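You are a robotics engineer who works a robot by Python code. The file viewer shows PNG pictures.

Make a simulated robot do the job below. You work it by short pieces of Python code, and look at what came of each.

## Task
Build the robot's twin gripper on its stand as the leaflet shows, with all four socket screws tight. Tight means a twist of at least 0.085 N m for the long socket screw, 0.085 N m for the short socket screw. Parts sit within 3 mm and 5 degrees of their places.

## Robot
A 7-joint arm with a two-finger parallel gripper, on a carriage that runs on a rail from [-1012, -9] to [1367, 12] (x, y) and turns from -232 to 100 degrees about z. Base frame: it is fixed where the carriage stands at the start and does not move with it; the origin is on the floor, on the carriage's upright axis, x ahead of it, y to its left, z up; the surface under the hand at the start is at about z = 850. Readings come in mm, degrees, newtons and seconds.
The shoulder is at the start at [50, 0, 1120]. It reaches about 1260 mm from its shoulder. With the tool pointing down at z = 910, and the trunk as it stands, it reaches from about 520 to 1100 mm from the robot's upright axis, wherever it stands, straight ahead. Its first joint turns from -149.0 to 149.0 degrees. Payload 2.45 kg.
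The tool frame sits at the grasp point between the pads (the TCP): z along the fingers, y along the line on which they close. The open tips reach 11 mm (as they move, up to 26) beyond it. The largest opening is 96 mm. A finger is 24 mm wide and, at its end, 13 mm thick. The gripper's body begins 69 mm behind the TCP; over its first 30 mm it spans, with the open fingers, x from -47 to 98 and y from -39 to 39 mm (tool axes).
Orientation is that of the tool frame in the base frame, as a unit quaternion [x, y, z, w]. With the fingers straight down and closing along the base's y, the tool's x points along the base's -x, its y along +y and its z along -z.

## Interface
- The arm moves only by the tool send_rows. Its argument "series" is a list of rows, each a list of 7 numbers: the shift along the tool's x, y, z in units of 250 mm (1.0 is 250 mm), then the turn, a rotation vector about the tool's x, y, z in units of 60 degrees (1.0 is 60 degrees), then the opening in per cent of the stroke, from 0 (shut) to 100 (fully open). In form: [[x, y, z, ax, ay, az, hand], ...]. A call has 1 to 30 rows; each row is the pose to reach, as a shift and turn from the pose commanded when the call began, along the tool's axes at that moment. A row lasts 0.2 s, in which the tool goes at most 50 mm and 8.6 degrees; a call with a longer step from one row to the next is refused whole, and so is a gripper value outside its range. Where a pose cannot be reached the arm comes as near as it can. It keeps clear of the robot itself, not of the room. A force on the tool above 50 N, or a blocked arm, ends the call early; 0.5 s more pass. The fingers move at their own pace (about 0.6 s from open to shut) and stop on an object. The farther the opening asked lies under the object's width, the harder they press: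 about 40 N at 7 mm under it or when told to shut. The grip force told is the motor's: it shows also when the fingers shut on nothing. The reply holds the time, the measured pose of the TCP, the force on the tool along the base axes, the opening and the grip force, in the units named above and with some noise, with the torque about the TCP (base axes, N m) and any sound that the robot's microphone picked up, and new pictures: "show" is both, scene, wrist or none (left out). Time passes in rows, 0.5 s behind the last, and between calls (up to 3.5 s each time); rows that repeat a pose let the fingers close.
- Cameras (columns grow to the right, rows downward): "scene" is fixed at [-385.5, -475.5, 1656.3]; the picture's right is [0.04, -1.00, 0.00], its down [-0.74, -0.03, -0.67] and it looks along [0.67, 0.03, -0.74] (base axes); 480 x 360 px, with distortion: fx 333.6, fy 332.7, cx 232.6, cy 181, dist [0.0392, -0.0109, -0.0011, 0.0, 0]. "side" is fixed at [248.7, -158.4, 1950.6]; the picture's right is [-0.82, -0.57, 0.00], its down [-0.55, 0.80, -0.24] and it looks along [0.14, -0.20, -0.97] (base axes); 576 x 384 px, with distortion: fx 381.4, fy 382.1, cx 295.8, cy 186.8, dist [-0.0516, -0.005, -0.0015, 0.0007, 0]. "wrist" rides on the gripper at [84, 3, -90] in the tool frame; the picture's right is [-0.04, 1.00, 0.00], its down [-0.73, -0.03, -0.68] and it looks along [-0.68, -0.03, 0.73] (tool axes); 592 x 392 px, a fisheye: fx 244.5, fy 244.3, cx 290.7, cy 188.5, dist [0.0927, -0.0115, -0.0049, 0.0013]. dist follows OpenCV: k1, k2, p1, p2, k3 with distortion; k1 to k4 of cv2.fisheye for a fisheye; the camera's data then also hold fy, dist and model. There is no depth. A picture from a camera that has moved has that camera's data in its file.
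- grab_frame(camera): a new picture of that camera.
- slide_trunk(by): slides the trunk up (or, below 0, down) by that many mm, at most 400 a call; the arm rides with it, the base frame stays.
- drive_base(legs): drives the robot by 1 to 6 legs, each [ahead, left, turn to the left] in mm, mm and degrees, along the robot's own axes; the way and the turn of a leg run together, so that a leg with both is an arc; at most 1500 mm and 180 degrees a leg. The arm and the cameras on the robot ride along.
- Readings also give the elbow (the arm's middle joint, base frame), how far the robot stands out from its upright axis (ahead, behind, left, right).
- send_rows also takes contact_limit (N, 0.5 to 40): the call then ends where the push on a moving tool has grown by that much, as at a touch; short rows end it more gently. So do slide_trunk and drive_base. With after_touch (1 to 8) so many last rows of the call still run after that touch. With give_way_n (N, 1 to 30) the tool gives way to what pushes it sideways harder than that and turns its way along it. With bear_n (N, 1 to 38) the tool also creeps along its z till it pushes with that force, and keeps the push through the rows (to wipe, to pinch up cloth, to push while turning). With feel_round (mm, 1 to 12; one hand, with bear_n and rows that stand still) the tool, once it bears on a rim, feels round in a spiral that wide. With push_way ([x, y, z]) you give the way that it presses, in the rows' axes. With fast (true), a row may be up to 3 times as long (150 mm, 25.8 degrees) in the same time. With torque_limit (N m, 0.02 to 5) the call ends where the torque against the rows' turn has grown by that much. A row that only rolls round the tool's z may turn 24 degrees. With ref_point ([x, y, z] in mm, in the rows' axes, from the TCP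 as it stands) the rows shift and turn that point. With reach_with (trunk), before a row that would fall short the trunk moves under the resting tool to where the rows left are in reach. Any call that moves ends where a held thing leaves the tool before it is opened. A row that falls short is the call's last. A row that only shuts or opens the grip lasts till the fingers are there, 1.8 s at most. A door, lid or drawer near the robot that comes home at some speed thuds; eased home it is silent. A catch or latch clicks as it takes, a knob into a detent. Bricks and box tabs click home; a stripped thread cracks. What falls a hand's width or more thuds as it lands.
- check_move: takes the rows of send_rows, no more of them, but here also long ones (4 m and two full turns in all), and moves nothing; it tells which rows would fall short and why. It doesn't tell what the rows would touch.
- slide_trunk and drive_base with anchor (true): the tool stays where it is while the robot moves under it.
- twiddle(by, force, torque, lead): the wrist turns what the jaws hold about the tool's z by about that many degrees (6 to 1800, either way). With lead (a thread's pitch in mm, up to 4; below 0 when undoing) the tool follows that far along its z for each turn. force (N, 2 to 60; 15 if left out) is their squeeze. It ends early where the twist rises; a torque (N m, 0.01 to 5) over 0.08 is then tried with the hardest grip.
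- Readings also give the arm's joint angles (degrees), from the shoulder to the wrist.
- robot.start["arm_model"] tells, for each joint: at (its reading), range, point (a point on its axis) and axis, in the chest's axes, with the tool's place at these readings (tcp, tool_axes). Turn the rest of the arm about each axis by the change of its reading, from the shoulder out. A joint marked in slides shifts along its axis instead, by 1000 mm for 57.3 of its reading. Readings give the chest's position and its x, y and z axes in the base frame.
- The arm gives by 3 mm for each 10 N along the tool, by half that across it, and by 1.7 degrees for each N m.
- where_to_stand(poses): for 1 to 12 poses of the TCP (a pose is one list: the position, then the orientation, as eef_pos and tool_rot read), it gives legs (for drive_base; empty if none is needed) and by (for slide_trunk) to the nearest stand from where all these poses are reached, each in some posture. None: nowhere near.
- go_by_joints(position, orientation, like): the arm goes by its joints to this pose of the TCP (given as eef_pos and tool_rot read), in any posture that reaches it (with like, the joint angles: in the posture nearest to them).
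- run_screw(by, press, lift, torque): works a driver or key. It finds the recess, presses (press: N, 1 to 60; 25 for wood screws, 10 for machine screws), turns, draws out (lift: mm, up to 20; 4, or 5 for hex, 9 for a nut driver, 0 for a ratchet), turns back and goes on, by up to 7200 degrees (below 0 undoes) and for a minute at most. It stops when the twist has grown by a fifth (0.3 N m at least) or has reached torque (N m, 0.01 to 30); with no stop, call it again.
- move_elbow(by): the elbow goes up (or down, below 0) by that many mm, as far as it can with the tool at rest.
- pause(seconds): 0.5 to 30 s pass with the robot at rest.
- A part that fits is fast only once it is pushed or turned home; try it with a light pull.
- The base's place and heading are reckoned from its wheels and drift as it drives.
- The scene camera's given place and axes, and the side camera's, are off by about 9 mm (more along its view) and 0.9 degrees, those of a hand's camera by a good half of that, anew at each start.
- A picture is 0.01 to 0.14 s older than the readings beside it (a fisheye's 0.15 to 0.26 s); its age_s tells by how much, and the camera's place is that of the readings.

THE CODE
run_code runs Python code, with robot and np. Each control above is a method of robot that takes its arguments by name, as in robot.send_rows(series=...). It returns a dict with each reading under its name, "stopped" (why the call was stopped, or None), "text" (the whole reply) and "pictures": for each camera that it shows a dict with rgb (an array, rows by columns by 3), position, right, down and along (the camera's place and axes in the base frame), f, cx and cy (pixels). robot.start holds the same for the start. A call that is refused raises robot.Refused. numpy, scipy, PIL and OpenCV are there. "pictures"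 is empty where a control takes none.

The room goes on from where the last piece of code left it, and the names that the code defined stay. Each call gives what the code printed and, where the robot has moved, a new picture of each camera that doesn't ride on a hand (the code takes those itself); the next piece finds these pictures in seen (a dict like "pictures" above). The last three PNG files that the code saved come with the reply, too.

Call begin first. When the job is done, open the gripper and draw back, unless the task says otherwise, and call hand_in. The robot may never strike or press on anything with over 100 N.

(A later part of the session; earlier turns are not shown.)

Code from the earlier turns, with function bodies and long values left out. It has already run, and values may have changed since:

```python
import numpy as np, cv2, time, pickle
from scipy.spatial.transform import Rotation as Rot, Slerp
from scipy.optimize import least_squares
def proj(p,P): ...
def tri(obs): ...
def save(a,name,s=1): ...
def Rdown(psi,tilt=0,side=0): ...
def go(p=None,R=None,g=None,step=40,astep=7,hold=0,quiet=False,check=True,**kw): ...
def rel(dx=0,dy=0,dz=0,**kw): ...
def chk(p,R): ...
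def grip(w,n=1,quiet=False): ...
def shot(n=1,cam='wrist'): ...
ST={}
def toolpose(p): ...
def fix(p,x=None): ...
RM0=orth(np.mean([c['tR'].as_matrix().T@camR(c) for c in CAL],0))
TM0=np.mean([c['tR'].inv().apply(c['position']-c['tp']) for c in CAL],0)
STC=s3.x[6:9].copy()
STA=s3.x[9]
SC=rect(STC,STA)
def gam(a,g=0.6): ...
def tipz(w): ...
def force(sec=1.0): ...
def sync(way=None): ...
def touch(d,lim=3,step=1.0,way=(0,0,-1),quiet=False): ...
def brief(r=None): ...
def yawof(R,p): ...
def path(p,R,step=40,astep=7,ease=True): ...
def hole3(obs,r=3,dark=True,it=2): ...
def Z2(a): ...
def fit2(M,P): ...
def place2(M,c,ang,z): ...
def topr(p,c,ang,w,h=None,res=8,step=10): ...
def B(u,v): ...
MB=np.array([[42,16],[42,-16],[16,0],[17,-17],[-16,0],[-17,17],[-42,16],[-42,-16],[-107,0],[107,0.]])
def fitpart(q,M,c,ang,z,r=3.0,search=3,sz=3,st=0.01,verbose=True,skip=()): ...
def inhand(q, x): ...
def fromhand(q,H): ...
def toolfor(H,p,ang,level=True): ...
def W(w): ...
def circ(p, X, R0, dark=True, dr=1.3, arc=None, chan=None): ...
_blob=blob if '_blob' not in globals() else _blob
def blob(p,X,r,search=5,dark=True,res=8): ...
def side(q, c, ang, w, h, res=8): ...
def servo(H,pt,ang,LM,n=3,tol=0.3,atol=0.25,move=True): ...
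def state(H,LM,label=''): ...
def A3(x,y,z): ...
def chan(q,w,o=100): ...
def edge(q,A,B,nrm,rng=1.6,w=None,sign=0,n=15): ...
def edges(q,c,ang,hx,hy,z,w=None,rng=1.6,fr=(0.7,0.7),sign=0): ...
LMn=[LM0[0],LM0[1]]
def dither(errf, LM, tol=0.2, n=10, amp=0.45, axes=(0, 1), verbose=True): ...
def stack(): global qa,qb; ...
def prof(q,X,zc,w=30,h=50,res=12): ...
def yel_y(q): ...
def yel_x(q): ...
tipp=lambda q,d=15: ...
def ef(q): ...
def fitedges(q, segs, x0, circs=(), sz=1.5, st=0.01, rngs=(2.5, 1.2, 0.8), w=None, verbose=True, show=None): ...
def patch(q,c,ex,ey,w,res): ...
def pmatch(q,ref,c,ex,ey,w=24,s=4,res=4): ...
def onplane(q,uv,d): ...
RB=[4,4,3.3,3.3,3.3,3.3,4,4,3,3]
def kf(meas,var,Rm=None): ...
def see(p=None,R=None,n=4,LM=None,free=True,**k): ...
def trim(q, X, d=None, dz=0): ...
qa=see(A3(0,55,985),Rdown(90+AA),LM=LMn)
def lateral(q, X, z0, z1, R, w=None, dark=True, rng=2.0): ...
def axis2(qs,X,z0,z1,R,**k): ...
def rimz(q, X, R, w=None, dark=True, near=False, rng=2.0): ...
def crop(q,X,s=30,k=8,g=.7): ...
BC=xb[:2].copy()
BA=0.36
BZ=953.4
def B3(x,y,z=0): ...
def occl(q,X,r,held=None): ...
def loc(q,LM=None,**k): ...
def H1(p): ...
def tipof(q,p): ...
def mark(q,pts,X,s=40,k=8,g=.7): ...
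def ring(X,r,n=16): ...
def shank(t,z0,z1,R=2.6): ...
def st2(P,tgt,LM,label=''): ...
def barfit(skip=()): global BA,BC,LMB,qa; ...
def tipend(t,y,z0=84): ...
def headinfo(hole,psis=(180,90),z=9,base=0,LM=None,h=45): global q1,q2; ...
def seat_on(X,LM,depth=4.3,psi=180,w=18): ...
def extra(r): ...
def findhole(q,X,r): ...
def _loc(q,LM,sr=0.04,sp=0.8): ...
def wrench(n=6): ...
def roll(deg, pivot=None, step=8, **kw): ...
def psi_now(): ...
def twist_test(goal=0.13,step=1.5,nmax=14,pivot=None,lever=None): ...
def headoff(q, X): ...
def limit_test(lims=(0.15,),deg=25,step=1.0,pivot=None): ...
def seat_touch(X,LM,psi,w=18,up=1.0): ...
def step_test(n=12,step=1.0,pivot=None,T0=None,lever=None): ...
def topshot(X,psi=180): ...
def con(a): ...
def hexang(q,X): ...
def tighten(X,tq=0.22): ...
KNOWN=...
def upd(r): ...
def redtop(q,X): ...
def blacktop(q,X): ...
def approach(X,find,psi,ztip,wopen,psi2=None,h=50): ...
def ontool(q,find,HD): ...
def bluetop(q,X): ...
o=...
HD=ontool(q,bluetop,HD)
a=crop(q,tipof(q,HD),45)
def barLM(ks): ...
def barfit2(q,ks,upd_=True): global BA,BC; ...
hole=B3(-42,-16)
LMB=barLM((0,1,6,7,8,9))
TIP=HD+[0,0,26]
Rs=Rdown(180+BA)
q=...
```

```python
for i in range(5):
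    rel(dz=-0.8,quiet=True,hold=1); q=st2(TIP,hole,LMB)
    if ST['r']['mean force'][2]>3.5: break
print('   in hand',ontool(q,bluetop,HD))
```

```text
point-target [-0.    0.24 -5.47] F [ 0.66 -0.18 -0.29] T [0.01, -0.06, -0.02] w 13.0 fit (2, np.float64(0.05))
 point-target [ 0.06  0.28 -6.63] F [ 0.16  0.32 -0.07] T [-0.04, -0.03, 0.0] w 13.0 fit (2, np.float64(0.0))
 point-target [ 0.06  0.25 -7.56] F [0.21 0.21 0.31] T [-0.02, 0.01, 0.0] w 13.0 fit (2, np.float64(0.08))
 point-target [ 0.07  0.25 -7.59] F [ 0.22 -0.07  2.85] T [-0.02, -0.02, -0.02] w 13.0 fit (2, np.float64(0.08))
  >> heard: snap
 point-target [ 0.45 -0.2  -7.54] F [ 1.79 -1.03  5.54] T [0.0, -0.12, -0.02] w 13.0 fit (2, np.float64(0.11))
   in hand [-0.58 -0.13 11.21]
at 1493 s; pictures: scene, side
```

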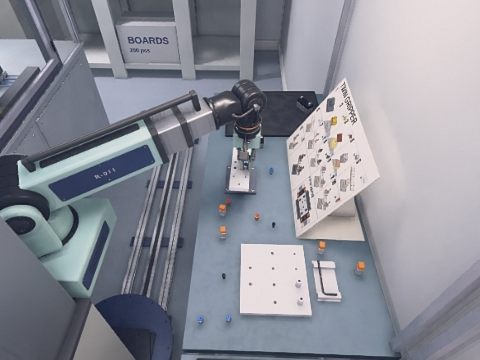

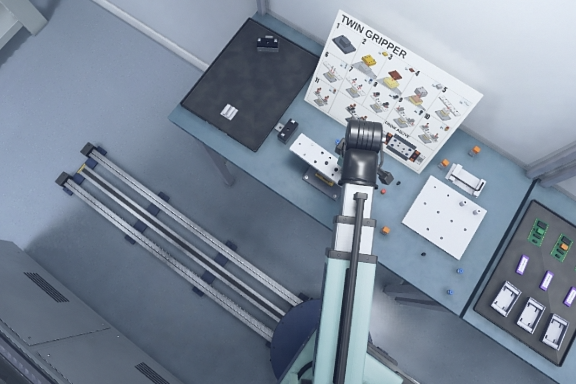

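```python
for dz in (1.6,0.9):
    rel(dz=dz,quiet=True,hold=1); q=st2(TIP,hole,LMB)
rel(dz=-0.9,quiet=True,hold=1); grip(20,3); ST['held']=None; rel(dz=22,quiet=True,step=8)
grip(60,2,quiet=True)
LMB=barLM((0,1,6,8,9))
q1=see(hole+[0,0,60],Rdown(180+BA),LM=LMB); q2=see(hole+[0,0,60],Rdown(90+BA),LM=LMB); print(q1['fit'],q2['fit'])
X,e=tri([(q,bluetop(q,hole+[0,0,19.5])[1]) for q in (q1,q2)]); print(X-hole,e)
save(np.hstack([crop(q1,X,45),crop(q2,X,45)]),'a.png')
```

```text
point-target [ 0.44 -0.19 -7.55] F [2.01 0.   2.96] T [0.02, -0.12, -0.04] w 13.0 fit (2, np.float64(0.1))
 point-target [ 0.39 -0.21 -7.51] F [ 1.67 -0.06  0.49] T [-0.01, -0.04, -0.01] w 13.0 fit (2, np.float64(0.1))
t1498 pos [307.7, -486.0, 981.1] psi 177.9 z [0.0, 0.0] F [0.1, -0.3, -0.3] T [0.0, 0.03, 0.01] w 20.5 0.1 | ['mean force: [0.18, -0.19, 1.06]']
(1, array([-0.11,  0.62,  0.04,  0.  ,  0.  ,  0.  ]), np.float64(0.004347349692522791)) (5, array([-0.78, -0.15, -0.33,  0.  ,  0.03,  0.  ]), np.float64(0.037881553975396845))
[ 0.01 -0.06 19.05] [[0.1, -0.1], [0.1, 0.1]]
at 1505 s; pictures: scene, side, a.png
```

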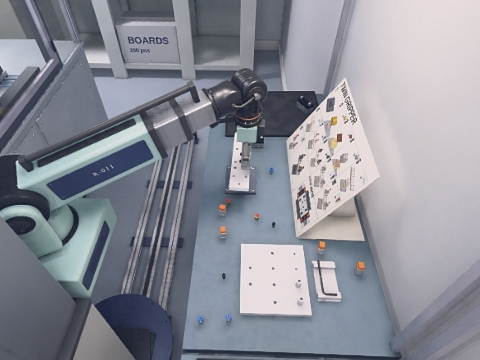

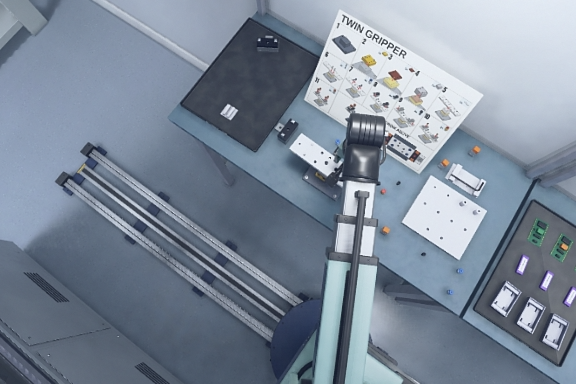

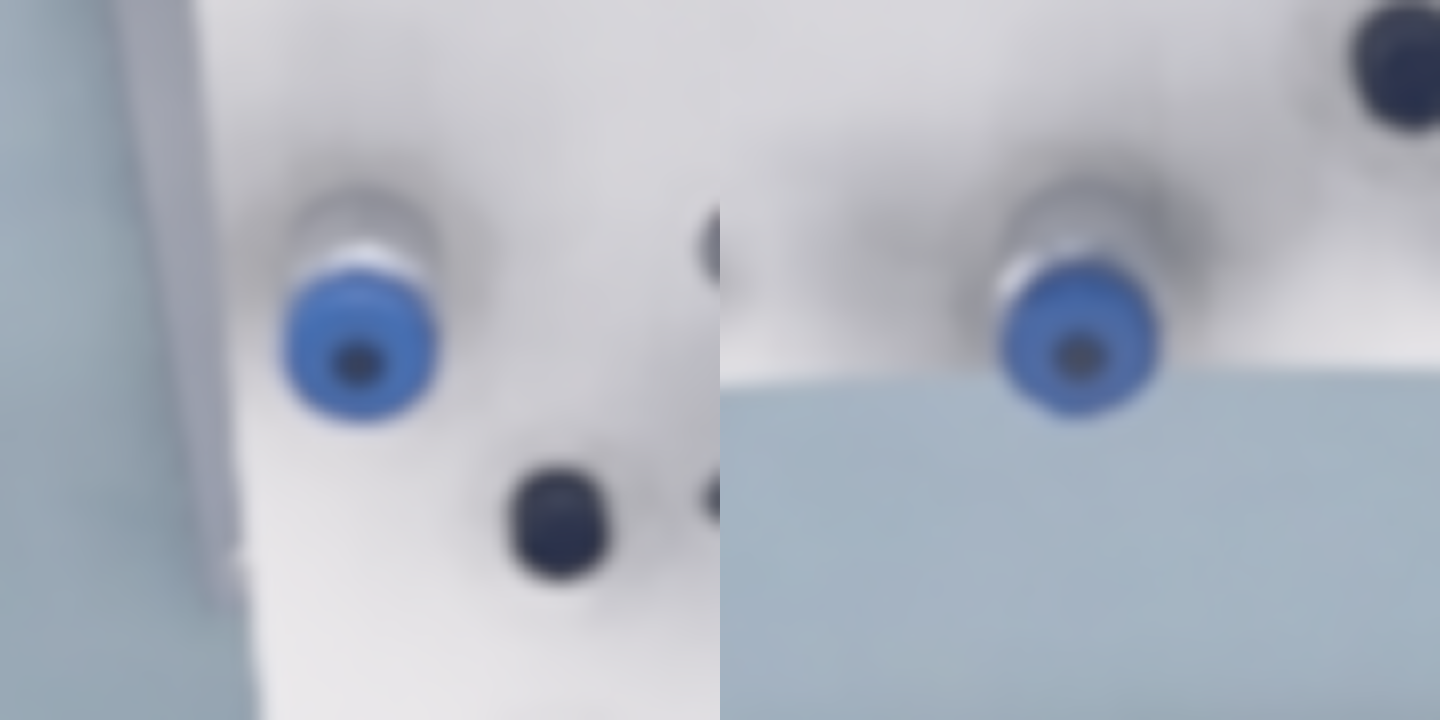

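```python
_findhole=findhole
def findhole(q,X,r):
    if r==2.01:
        Y=bluetop(q,X)[0]; return Y if np.linalg.norm(Y-X)<3 else None
    return _findhole(q,X,r)
ST['heard']=[]
def upd(r):
    ST['r']=r; ST['mp']=np.array(r['eef_pos']); ST['mR']=Rot.from_quat(r['tool_rot'])
    for l in r['text'].split('\n'):
        if not l.startswith(KNOWN): print('  >>',l); ST['heard'].append(l)
    return r
def approach(X,find,psi,ztip,wopen,psi2=None,h=50,tol=0.7):
    X=np.array(X,float); grip(max(wopen,36),1,quiet=True); obs=[]
    for ps in ([psi2] if psi2 is not None else [])+[psi]:
        if not obs: see([X[0],X[1],max(X[2]+h+25,ST['p'][2]-60)],Rdown(ps))
        q=see([X[0],X[1],X[2]+h],Rdown(ps)); Y,uv=find(q,X); obs.append((q,uv)); print('seen',Y); X=Y
    if psi2 is not None: print('two views',tri(obs))
    grip(wopen,2,quiet=True); trim(q,X); q=see(ST['p']-[0,0,h-32])
    for i in range(3):
        X,uv=find(q,X); o=q['Rt'].T@(X-q['tp'])
        if np.abs(o[:2]).max()<1: break
        trim(q,X); q=see()
    print('off',o); hit=touch(q['tp'][2]-(ztip+tipz(wopen)),2.0,1.5,quiet=True); zs=[]
    for i in range(5):
        q=see(); X,uv=find(q,X); HD=q['Rt'].T@(X-q['tp'])
        if abs(HD[1])<tol and abs(HD[0])<1.2 or i==4: break
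        e=X-tipof(q,[0,0,HD[2]]); go(ST['p']+[e[0]*.8,e[1]*.8,0],hold=1,quiet=True)
    print('hit',hit,'top in tool',HD,X); return q,X,HD,hit
def insert(hole,TIP,depth,LM,Rs,fmax=7.5,tol=0.45,snap=True,extra_=3.5):
    go(hole+[0,0,10]-Rs.apply(TIP),Rs,quiet=True,step=10); q=see(LM=LM); e=hole+[0,0,2.5]-tipof(q,TIP); go(ST['p']+e,quiet=True,step=4)
    q=dither(lambda q:hole+[0,0,2.5]-tipof(q,TIP),LM,tol=tol,n=7,verbose=False); e=tipof(q,TIP)-hole; print('start',e,'n',q['fit'][0])
    n0=len(ST['heard']); z0=ST['p'][2]-e[2]; F0=force(1.0); shifts=0
    for i in range(30):
        rel(dz=-0.9,quiet=True,hold=1); F=force(0.6)-F0; q=see(LM=LM,n=2,free=False); e=tipof(q,TIP)-hole
        print('cmd %.1f'%(ST['p'][2]-z0),'at',e,'F',F,'n',q['fit'][0])
        if len(ST['heard'])>n0: return 'heard'
        deep=e[2]<-depth+1.5
        if deep and F[2]>fmax: return 'force'
        if ST['p'][2]-z0<-depth-extra_: return 'far'
        if not deep and F[2]>2:
            if shifts>=4: return 'blocked'
            shifts+=1; d=F[:2]/np.linalg.norm(F[:2])*0.8 if np.linalg.norm(F[:2])>0.8 else -e[:2]
            rel(dz=1.5,quiet=True); rel(dx=d[0],dy=d[1],quiet=True,hold=1); print('  shift',d)
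        elif np.linalg.norm(F[:2])>1.5 and F[2]<2:
            d=F[:2]/np.linalg.norm(F[:2])*0.5; ST_=rel(dx=d[0],dy=d[1],quiet=True)
    return 'end'
def letgo(w,up=22):
    for i in range(5):
        if force(0.6)[2]<1.5: break
        rel(dz=0.9,quiet=True,hold=1)
    grip(w,3,quiet=True); ST['held']=None; rel(dz=up,quiet=True,step=7)
FIT={7}
def LMnow(): return [(B3(*MB[k],19.05),2.01) if k in FIT else (B3(*MB[k]),RB[k]) for k in (0,1,6,7,8,9)]
def barpose(psi=90,off=(0,55),z=1005):
    global BC,BA,qa
    qa=see(B3(*off,0)*[1,1,0]+[0,0,z],Rdown(psi+STA),LM=LMn,g=W(80)); ob=[]
    for X,r in LMnow():
        if occl(qa,X,r) or not(14<proj(qa,X)[0,0]<578): continue
        Y=findhole(qa,X,r)
        if Y is not None: ob.append((Z2(-BA)@(X[:2]-BC),Y[:2]))
    c,a,e,sc=fit2([o[0] for o in ob],[o[1] for o in ob]); print('bar',c,'%.2f'%a,'moved',c-BC,'%.2f'%(a-BA),'n',len(ob),'res %.2f'%np.abs(e).max(),'scale %.4f'%sc,'stand n',qa['fit'][0]); BC,BA=c,a
barpose()
go([385,-560,1010],Rdown(180),quiet=True)
q,X,HD,hit=approach([385,-574,876.4],bluetop,180,862,24)
save(mark(q,np.vstack([ring(X,5.7),[X]]),X,45),'a.png')
```

```text
bar [ 351.74 -472.1 ] -2.15 moved [-0.05  0.2 ] -0.15 n 4 res 0.09 scale 0.9996 stand n 2
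seen [ 386.59 -572.6   876.4 ]
off [ 0.    0.62 31.55]
hit False top in tool [-0.97 -0.19 11.9 ] [ 387.06 -572.73  876.4 ]
at 1522 s; pictures: scene, side, a.png
```

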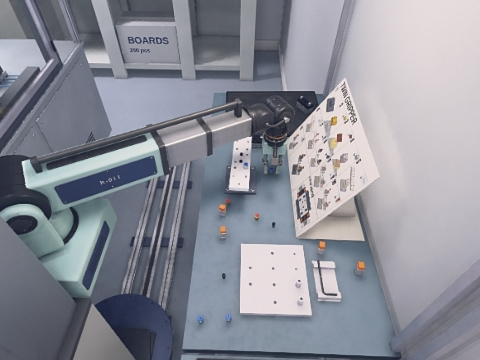

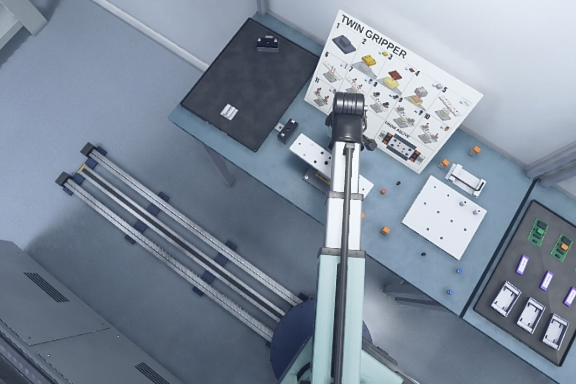

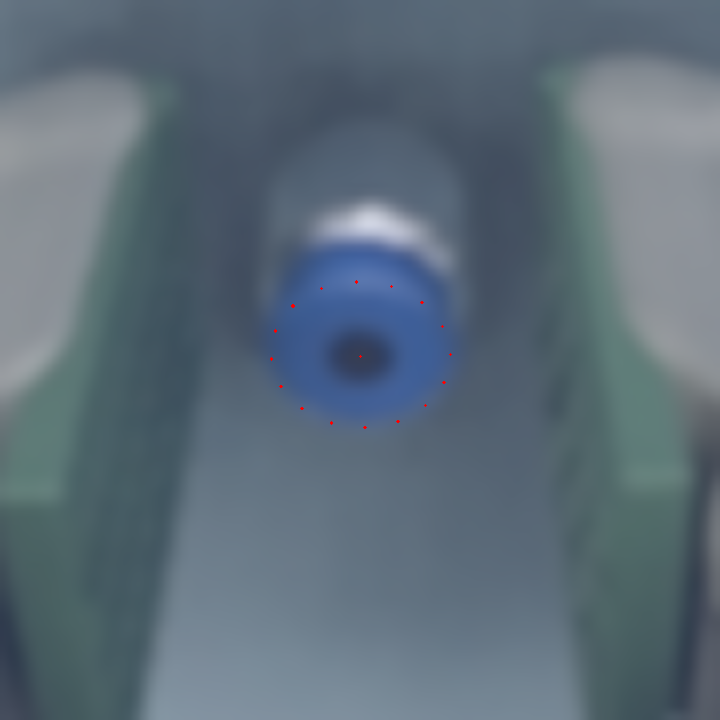

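```python
def lift_and_measure(find,HD,wclose,up=35):
    grip(wclose,4,quiet=True); rel(dz=5,step=2,quiet=True); rel(dz=up-5,step=10,quiet=True); q=see(); H=ontool(q,find,HD); print('in hand',H,'w',ST['r']['grip_width'],ST['r']['grasp_force']); return q,H
HD=HD+[0,0,-0.3]
q,HD=lift_and_measure(bluetop,HD,7)
ST['held']=([-8,-8,10],[8,8,39]); TIP=HD+[0,0,26]
go([387,-565,1040],quiet=True,step=25); hole=B3(42,-16); Rs=Rdown(BA); LMB=LMnow()
go(hole+[0,0,45]-Rs.apply(TIP),Rs,quiet=True,step=25); see(LM=LMB)
res=insert(hole,TIP,7,LMB,Rs); print(res)
```

```text
in hand [-0.8 -0.1 11.6] w 13.4 29.4
start [ 0.09 -0.3   1.93] n 3
cmd 1.0 at [ 0.1  -0.31  0.89] F [ 0.26  0.23 -0.26] n 2
cmd 0.1 at [ 0.09 -0.3  -0.14] F [-0.06  0.38 -0.23] n 2
cmd -0.8 at [ 0.12 -0.23 -1.27] F [-0.34  0.16 -0.03] n 2
cmd -1.7 at [ 0.08 -0.22 -2.13] F [-0.17  0.31 -0.21] n 3
cmd -2.6 at [ 0.09 -0.23 -2.12] F [-0.19  0.19 -0.08] n 3
cmd -3.5 at [ 0.12 -0.22 -3.25] F [-0.15  0.29 -0.11] n 2
cmd -4.4 at [ 0.13 -0.28 -4.21] F [0.14 0.44 0.12] n 2
cmd -5.3 at [ 0.14 -0.22 -5.3 ] F [-0.07  0.54 -0.48] n 2
cmd -6.2 at [-0.18  0.33 -6.37] F [ 0.86 -0.01 -0.43] n 3
cmd -7.1 at [-0.17  0.34 -7.  ] F [0.28 0.12 1.2 ] n 2
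cmd -8.0 at [-0.19  0.38 -7.06] F [ 0.18 -0.1   2.74] n 2
  >> heard: snap
cmd -8.9 at [ 0.14  0.01 -6.85] F [ 0.31 -0.9   5.75] n 2
heard
at 1560 s; pictures: scene, side
```

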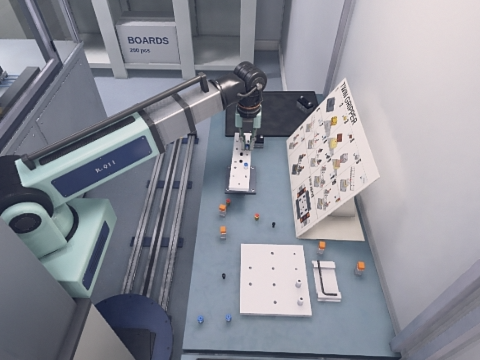

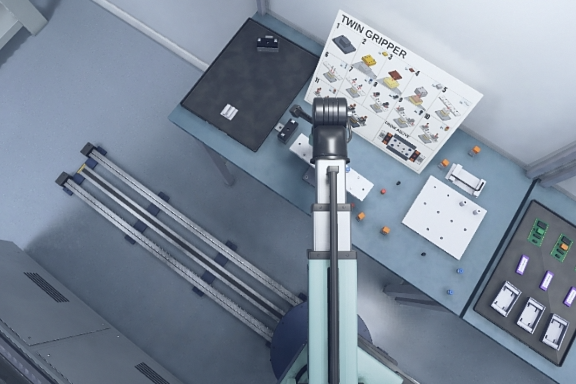

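```python
letgo(20,30); FIT.add(1)
go([300,-500,1090],Rdown(90),quiet=True,g=100); go([-60,-500,1100],Rdown(90),quiet=True); see()
print(ST['r']['trunk travel left (down, up)'],ST['r']['chest position'])
r=upd(robot.drive_base(legs=[[650,0,0]])); print(r['text']); sync(); BASE=np.array([700.,0,0])
```

```text
[-625.0, 85.0] [-1.0, 0.3, 1120.4]
time: 1578.2
eef_pos: [590.5, -496.1, 1099.6]
tool_rot: [0.71, 0.704, 0.0, -0.001]
wrist_force: [0.3, 0.2, -0.8]
wrist_torque: [-0.01, 0.01, -0.01]
grip_width: 96.1
grasp_force: 0.0
joint angles: [102.3, 110.8, 2.5, 2.5, 0.0, -110.8, -12.2]
elbow: [609.4, -400.8, 1280.1]
trunk travel left (down, up): [-625.0, 85.0]
robot x, y, heading: [653.8, 4.7, -0.5]
stands out: [927.0, 1876.0, 261.0, 548.0]
chest position: [651.3, 6.4, 1119.7]
chest axes: [[1.0, -0.0062, 0.0], [0.0062, 1.0, -0.0002], [0.0, 0.0002, 1.0]]
at 1578 s; pictures: scene, side
```

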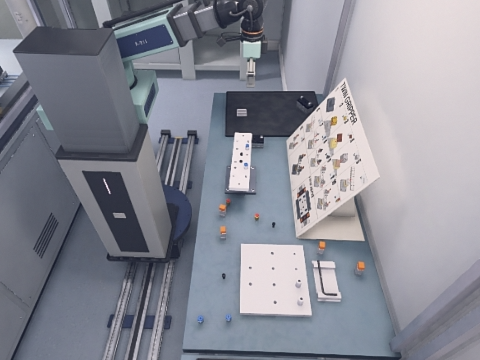

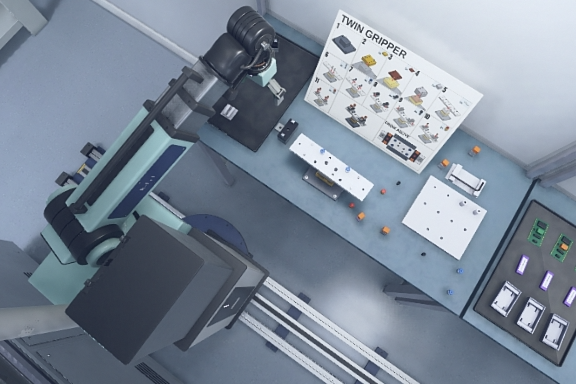

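```python
r=upd(robot.drive_base(legs=[[0,0,-30]])); print(extra(r),r['robot x, y, heading'],r['chest position'],r['stands out']); sync(); BASE=np.array([695.,-19,0])
print(chk([-111,-383,890],Rdown(90)), chk([459,-471,985],Rdown(0)))
ST['corr']=(Rot.identity(),np.zeros(3))
def upd(r):
    C,t=ST['corr']; ST['r']=r; ST['mp']=C.apply(r['eef_pos'])+t; ST['mR']=C*Rot.from_quat(r['tool_rot'])
    for l in r['text'].split('\n'):
        if not l.startswith(KNOWN): print('  >>',l); ST['heard'].append(l)
    return r
_shot=shot
def shot(n=1,cam='wrist'):
    p=_shot(n,cam); C,t=ST['corr']
    if cam=='wrist':
        p['position']=C.apply(p['position'])+t
        for k in ('right','down','along'): p[k]=C.apply(p[k])
    return p
def register(n=4):
    ms=[]
    for d in [(0,55,1015),(-25,65,1010),(25,65,1010),(0,75,1000)][:n]:
        q=see([STC[0]+d[0],STC[1]+d[1],d[2]],Rdown(90),g=W(90)); Ys=[_blob(q,_blob(q,SC[k],4.5,search=12,dark=False)[0],1.7,search=2.5)[0] for k in (0,1)]
        ms.append(Ys); print(np.array(Ys)-SC[:2])
    return np.mean(ms,0),q
go([352,-416,1060],Rdown(90),quiet=True)
m,q=register(); save(q['rgb'],'a.png',2)
```

```text
['eef_pos: [343.5, -393.6, 1099.0]', 'wrist_force: [0.7, -0.8, 0.2]', 'wrist_torque: [0.02, 0.0, 0.02]', 'grip_width: 96.1', 'grasp_force: 0.0'] [650.3, 8.7, -31.0] [651.4, 6.2, 1119.7] [853.0, 1663.0, 586.0, 1082.0]
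every row is in reach every row is in reach
[[-0.6   0.98  0.  ]
 [-1.06  0.43  0.  ]]
[[-1.11 -0.21  0.  ]
 [-1.11 -0.44  0.  ]]
[[-0.85  1.53  0.  ]
 [-0.28  0.33  0.  ]]
[[ 0.11  1.81  0.  ]
 [-0.15  1.27  0.  ]]
at 1588 s; pictures: scene, side, a.png
```

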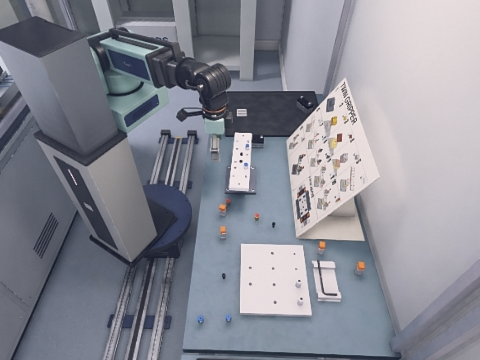

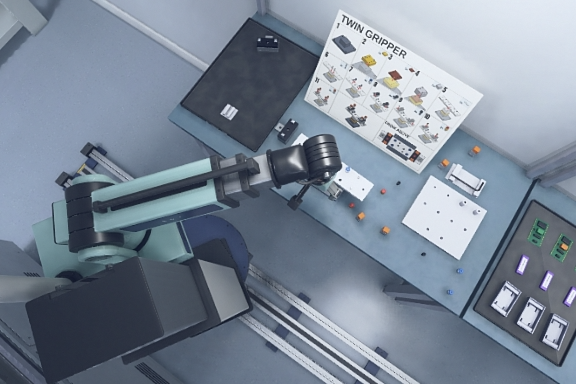

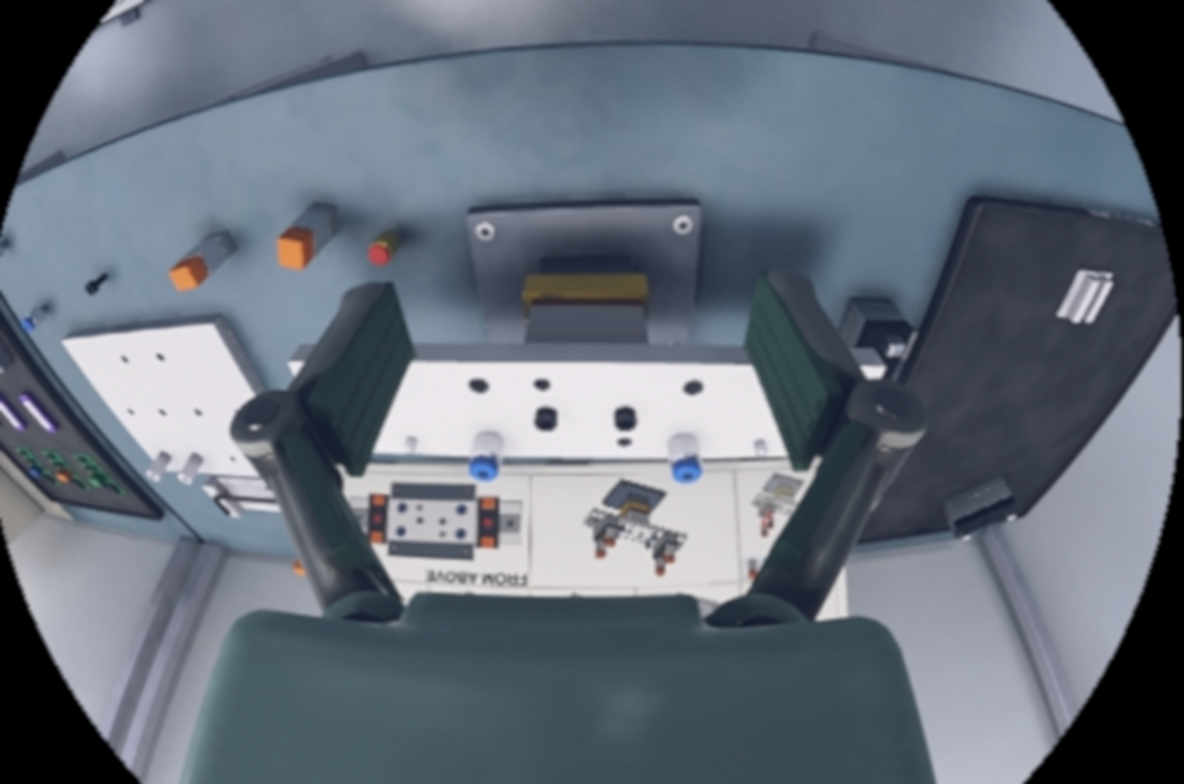

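```python
def setcorr(m):
    c,a,e,sc=fit2(m,SC[:2]); C0,t0=ST['corr']; C1=Rot.from_euler('z',a,degrees=True); t1=np.r_[c,0]
    ST['corr']=(C1*C0,C1.apply(t0)+t1); ST['p']=C1.apply(ST['p'])+t1; ST['R']=C1*ST['R']; upd(ST['r']); print('corr',a,C1.apply(STC)+t1-STC,sc)
setcorr(m)
def _loc(q,LM,sr=np.array([0.04,0.04,0.1]),sp=0.8):
    ob=[]
    for X,r in LM:
        uv=proj(q,X)[0]
        if not(14<uv[0]<578 and 12<uv[1]<290): continue
        Y=findhole(q,X,r)
        if Y is not None: ob.append((X,proj(q,Y)[0]))
    tp,Rt=toolpose(q)
    def mk(x):
        R2=Rot.from_rotvec(np.radians(x[3:])).as_matrix()@Rt; z=dict(q); z['raw']=(tp+x[:3]+R2@TM0,R2@RM0); return fix(z)
    while ob:
        f=lambda x:np.r_[(proj(mk(x),[o[0] for o in ob])-[o[1] for o in ob]).ravel()/0.1,x[:3]/sp,x[3:]/sr]
        s=least_squares(f,np.zeros(6),loss='soft_l1',f_scale=2); e=np.linalg.norm(s.fun[:-6].reshape(-1,2),axis=1)*.1
        if e.max()>0.5 and len(ob)>2: ob.pop(int(e.argmax())); continue
        if e.max()>0.6 or np.linalg.norm(s.x[:3])>3.5: break
        z=mk(s.x); z['fit']=(len(ob),s.x,np.sqrt(np.mean(e**2)/2)); return z
    z=dict(q); z['fit']=(0,np.zeros(6),0); return z
barpose(); print(qa['fit'])
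go([100,-400,1020],Rdown(90),quiet=True,g=W(40))
q=see([-100,-420,960],Rdown(90)); save(q['rgb'],'b.png',2)
q,X,HD,hit=approach([-102,-455,876.4],bluetop,90,862,24)
save(mark(q,np.vstack([ring(X,5.7),[X]]),X,45),'a.png')
```

```text
corr 0.36108625077369993 [ 0.89 -0.71  0.  ] 1.00043033990578
bar [ 351.79 -472.03] -2.00 moved [0.06 0.07] 0.15 n 4 res 0.13 scale 0.9993 stand n 2
(2, array([-0.67,  1.05,  0.51,  0.01, -0.  , -0.17]), np.float64(0.062264907386989275))
seen [-102.19 -457.82  876.4 ]
off [ 0.37  0.11 31.91]
hit False top in tool [ 0.02  0.04 10.98] [-102.18 -458.08  876.4 ]
at 1606 s; pictures: scene, side, b.png, a.png
```

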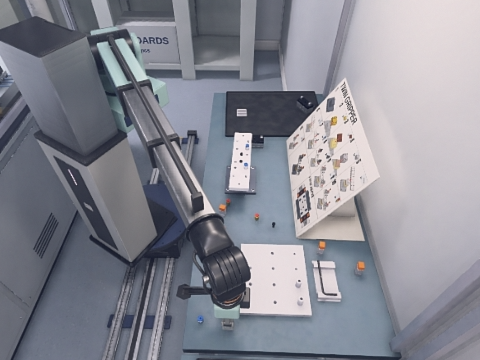

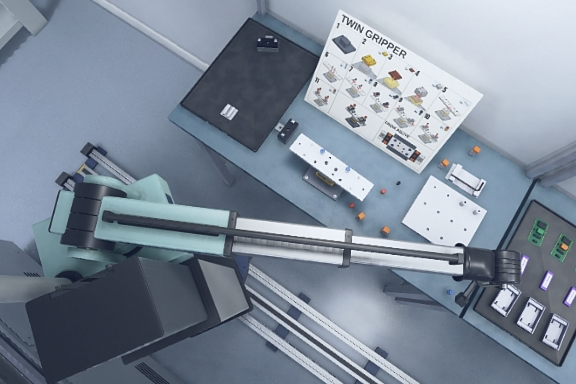

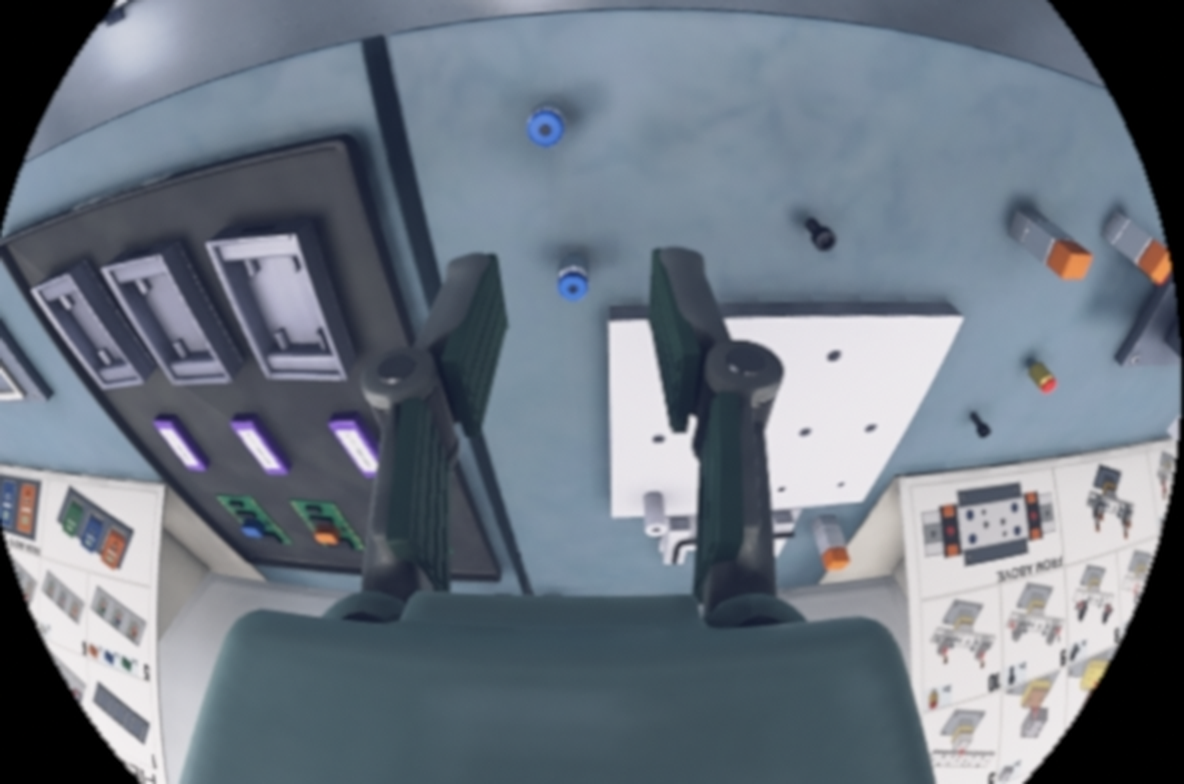

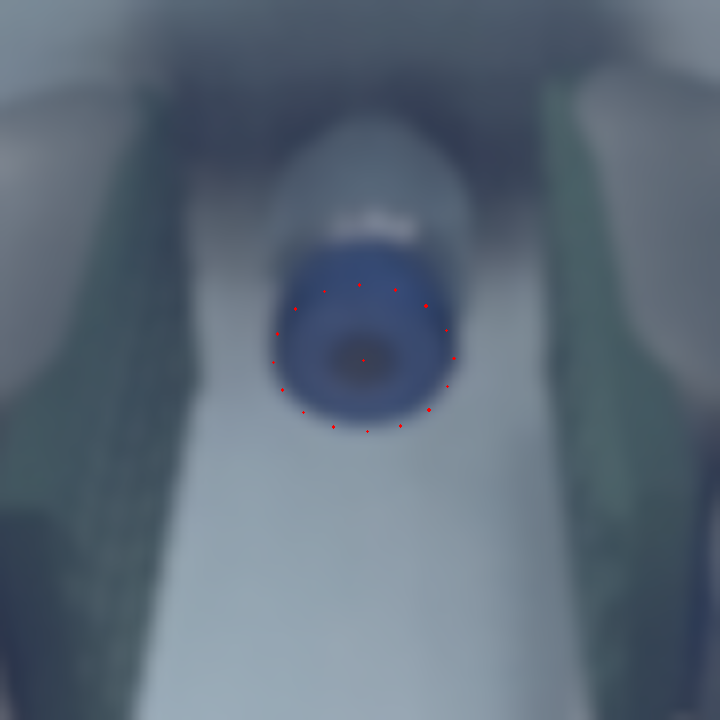

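```python
q,HD=lift_and_measure(bluetop,HD,7,45)
ST['held']=([-8,-8,10],[8,8,39]); TIP=HD+[0,0,26]
go([-50,-440,1045],quiet=True,step=30); hole=B3(-42,16); Rs=Rdown(180+BA); LMB=LMnow()
go(hole+[0,0,50]-Rs.apply(TIP),Rs,quiet=True,step=30); see(LM=LMB); q=see(hole+[0,0,28]-Rs.apply(TIP),Rs,LM=LMB); print(q['fit'],ontool(q,bluetop,HD))
res=insert(hole,TIP,7,LMB,Rs); print(res)
q=see(LM=LMB,free=False); save(q['rgb'],'a.png',2)
```

```text
in hand [-0.07 -0.17 10.98] w 13.7 29.0
(3, array([-1.21,  1.38,  0.11,  0.01, -0.01, -0.24]), np.float64(0.08091181799402287)) [-0.14 -0.1  10.98]
start [ 0.36 -0.07  2.87] n 1
cmd 2.0 at [ 0.43 -0.32  1.42] F [ 0.19  0.13 -0.2 ] n 1
cmd 1.1 at [ 0.39 -0.09  0.47] F [ 0.   -0.3   0.07] n 1
cmd 0.2 at [ 0.43 -0.18 -1.73] F [ 0.13  0.07 -0.12] n 1
cmd -0.7 at [ 0.35  0.58 -2.57] F [-0.07 -1.02  0.25] n 1
cmd -1.6 at [-0.05  0.37 -2.84] F [ 1.74 -0.26  0.43] n 1
cmd -2.5 at [ 0.04  0.37 -4.16] F [0.38 0.33 0.55] n 1
cmd -3.4 at [ 0.06  0.23 -4.27] F [0.19 0.15 0.01] n 2
cmd -4.3 at [ 0.03  0.41 -5.48] F [-0.1   0.13  0.14] n 1
cmd -5.2 at [ 0.06 -0.11 -4.96] F [-0.01  0.63  0.37] n 1
cmd -6.1 at [ 0.04  0.49 -6.84] F [ 0.29 -0.17 -0.1 ] n 1
cmd -7.0 at [ 0.67  0.44 -7.94] F [-0.3   0.01  0.  ] n 1
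cmd -7.9 at [ 0.68  0.42 -8.06] F [-0.41 -0.48  2.56] n 1
  >> heard: snap
cmd -8.8 at [ 0.3   0.08 -7.93] F [-0.67 -0.6   6.52] n 1
heard
at 1644 s; pictures: scene, side, a.png
```

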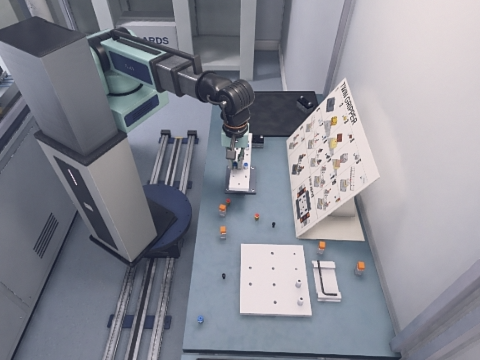

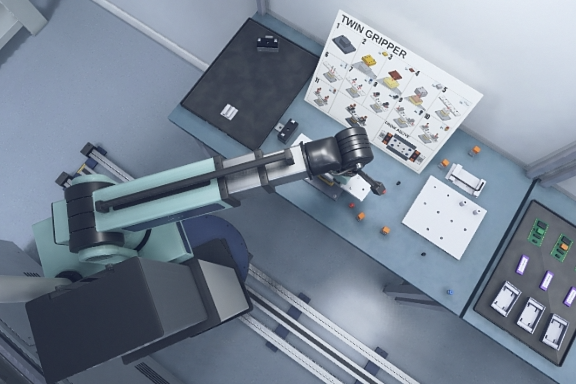

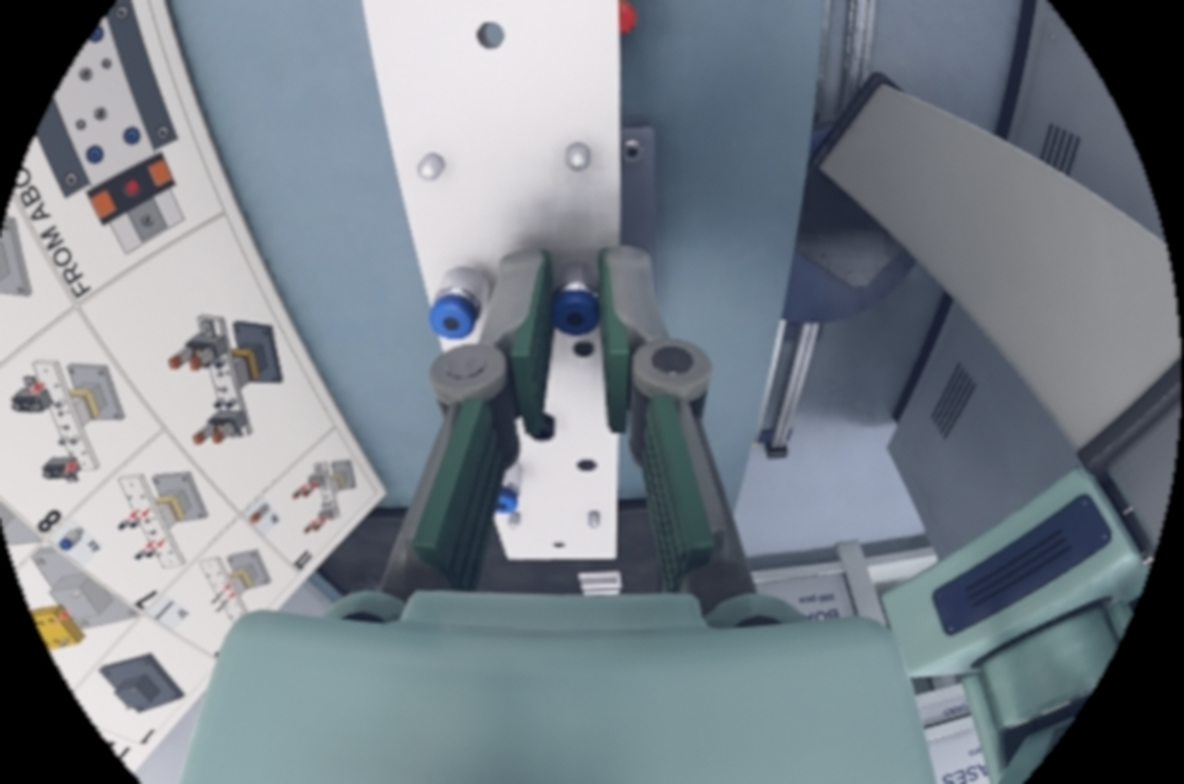

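```python
letgo(20,40); FIT.add(6)
C1=Rot.from_euler('z',-0.22,degrees=True); t1=STC-C1.apply(STC)+[-0.5,0.6,0]; C0,t0=ST['corr']; ST['corr']=(C1*C0,C1.apply(t0)+t1); ST['p']=C1.apply(ST['p'])+t1; ST['R']=C1*ST['R']
def occl(q,X,r,held=None):
    w=q['w']; o=q['Rt'].T@(q['position']-q['tp']); boxes=[]; tz=tipz(w)
    for s in (1,-1):
        for lo,hi in (([-13,w/2-1,tz-48],[12.5,w/2+13,tz+.5]),([-14,w/2+3,tz-55],[15,w/2+20.5,tz-38]),([-14,min(w/2+3,18),-75],[14,max(w/2+20,34),tz-48])):
            lo=np.array(lo,float);hi=np.array(hi,float)
            if s<0: lo[1],hi[1]=-hi[1],-lo[1]
            boxes.append((lo,hi))
    if held is not None: boxes.append((np.array(held[0],float),np.array(held[1],float)))
    for a in np.radians(np.arange(0,360,45)):
        P=q['Rt'].T@(np.array(X)+(r+1.0)*np.array([np.cos(a),np.sin(a),0])-q['tp']); d=P-o; d[np.abs(d)<1e-9]=1e-9
        for lo,hi in boxes:
            t1=(lo-o)/d; t2=(hi-o)/d; tn=np.minimum(t1,t2).max(); tf=np.maximum(t1,t2).min()
            if tn<tf and tn<1 and tf>0: return True
    return False
rel(dz=20,quiet=True); barpose(); print(qa['fit'])
go([100,-400,1020],Rdown(90),quiet=True,g=W(40))
q,X,HD,hit=approach([-109,-394,876.4],bluetop,90,862,24)
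save(mark(q,np.vstack([ring(X,5.7),[X]]),X,45),'a.png')
if not hit and abs(HD[1])<1 and abs(HD[0])<1.5:
    q,HD=lift_and_measure(bluetop,HD,7,45)
    ST['held']=([-8,-8,10],[8,8,39]); TIP=HD+[0,0,26]
    go([-50,-420,1050],quiet=True,step=30); hole=B3(42,16); Rs=Rdown(BA); LMB=LMnow()
    go(hole+[0,0,55]-Rs.apply(TIP),Rs,quiet=True,step=30); see(LM=LMB); q=see(hole+[0,0,28]-Rs.apply(TIP),Rs,LM=LMB); print(q['fit'],ontool(q,bluetop,HD))
    res=insert(hole,TIP,7,LMB,Rs); print(res)
    q=see(LM=LMB,free=False); save(q['rgb'],'b.png',2)
```

```text
bar [ 351.53 -472.29] -0.75 moved [-0.26 -0.26] 1.24 n 2 res 0.04 scale 0.9991 stand n 2
(2, array([ 0.62, -1.3 , -0.02, -0.01, -0.01, -0.05]), np.float64(0.026484369862390902))
seen [-109.15 -390.78  876.4 ]
off [ 0.49 -0.13 31.95]
hit False top in tool [-0.92  0.6  11.67] [-108.9  -391.15  876.4 ]
in hand [ 4.33  3.29 11.7 ] w 13.2 24.1
(2, array([-0.08,  0.08, -0.31, -0.  , -0.  , -0.02]), np.float64(0.022951353566587705)) [-0.9  -0.03 11.68]
start [ 0.41 -0.1   2.73] n 2
cmd 1.8 at [ 0.49 -0.    1.76] F [-0.01 -0.53 -0.32] n 2
cmd 0.9 at [ 0.24 -0.07  0.48] F [-0.04 -0.23  0.24] n 2
cmd 0.0 at [ 0.25 -0.07  0.45] F [-0.15 -0.15 -0.02] n 2
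cmd -0.9 at [ 0.34 -0.06  0.49] F [ 0.26 -0.27  2.79] n 2
  shift [-0.34  0.06]
cmd -0.3 at [ 0.44 -0.01  0.65] F [ 0.24 -0.48  0.21] n 2
cmd -1.2 at [0.4  0.01 0.55] F [ 0.35 -0.47  2.6 ] n 2
  shift [-0.4  -0.01]
cmd -0.6 at [-0.29  0.02  0.34] F [-0.35 -0.28  2.35] n 2
  shift [ 0.29 -0.02]
cmd 0.0 at [-0.19  0.67  0.5 ] F [ 0.3  -0.2  -0.17] n 2
cmd -0.9 at [0.26 0.67 0.18] F [-0.84 -0.04  2.75] n 2
  shift [-0.8  -0.04]
cmd -0.3 at [-0.88 -0.2   0.5 ] F [ 1.27 -0.28  2.73] n 2
blocked
at 1706 s; pictures: scene, side, a.png, b.png
```

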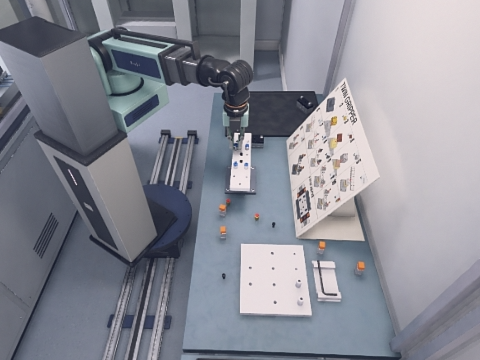

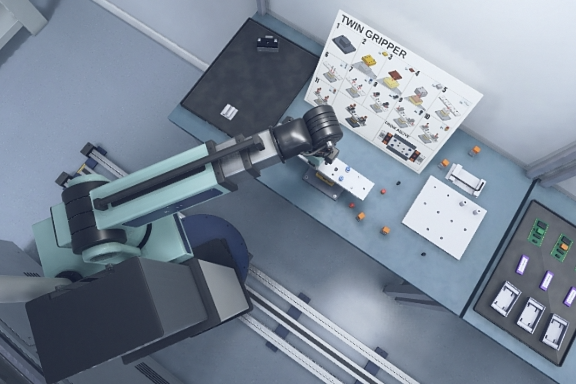

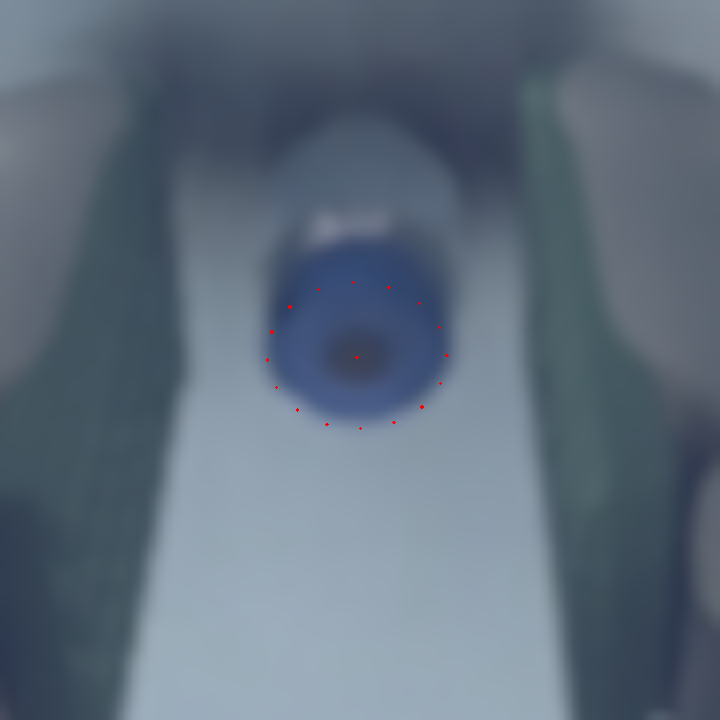

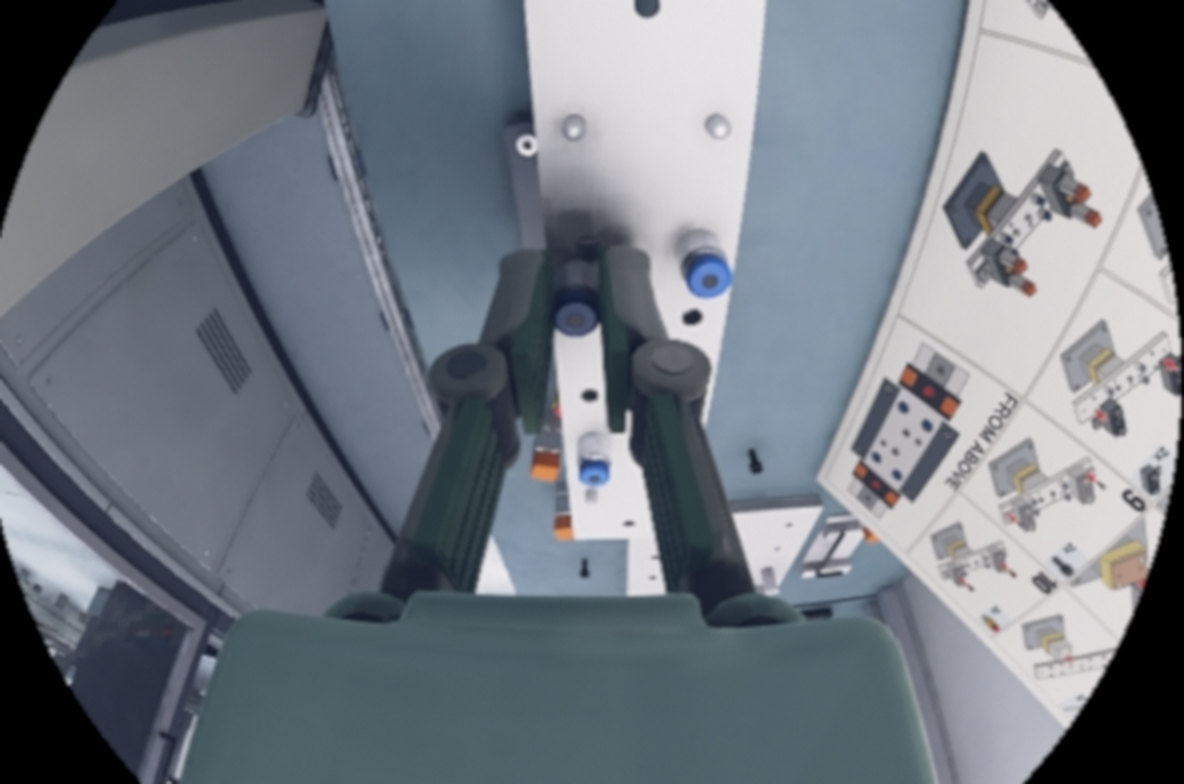

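```python
def lift_and_measure(find,HD,wclose,up=35):
    grip(wclose,4,quiet=True); rel(dz=5,step=2,quiet=True); rel(dz=up-5,step=10,quiet=True); q=see(); H=ontool(q,find,HD*[1,0,1]); print('in hand',H,'w',ST['r']['grip_width'],ST['r']['grasp_force'])
    if np.linalg.norm(H-HD*[1,0,1])>1.2: print('  doubtful, using the reading before the grip'); H=HD*[1,0,1]
    return q,H
rel(dz=12,quiet=True,step=4); q=see(LM=LMB); HD=ontool(q,bluetop,np.array([-1.1,0,12.05])); print(HD); TIP=HD+[0,0,26]
if np.abs(HD[:2]-[-1.2,0]).max()<0.6:
    res=insert(hole,TIP,7,LMB,Rs); print(res)
q=see(LM=LMB,free=False); save(q['rgb'],'b.png',2)
```

```text
[-1.18 -0.07 12.05]
start [0.01 1.49 1.8 ] n 3
cmd 0.9 at [0.04 1.52 0.75] F [ 0.31 -0.39  0.19] n 3
cmd -0.0 at [ 0.11  0.53 -0.24] F [ 0.36 -0.29 -0.4 ] n 3
cmd -0.9 at [ 0.05  1.44 -0.23] F [ 0.59 -0.64  0.06] n 3
cmd -1.8 at [-0.08  0.69 -1.57] F [ 0.   -1.39  2.33] n 3
  shift [ 0.  -0.8]
cmd -1.2 at [ 0.13 -1.46 -0.61] F [-0.29  1.47  1.11] n 3
cmd -2.1 at [ 0.15 -1.   -1.24] F [0.18 1.29 1.38] n 3
cmd -3.0 at [ 0.04 -0.71 -1.78] F [0.19 2.   1.98] n 3
cmd -3.9 at [-0.12 -0.56 -4.45] F [ 0.    0.   -0.05] n 2
cmd -4.8 at [-0.19  0.32 -5.53] F [ 0.01 -1.02  0.21] n 2
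cmd -5.7 at [-0.3   0.3  -6.56] F [ 0.17 -1.17  0.41] n 2
cmd -6.6 at [ 0.18 -0.49 -7.68] F [-2.93  1.14 -0.07] n 2
  >> heard: snap
cmd -7.5 at [-0.43 -0.12 -8.03] F [-1.11  0.89  2.67] n 2
heard
at 1742 s; pictures: scene, side, b.png
```

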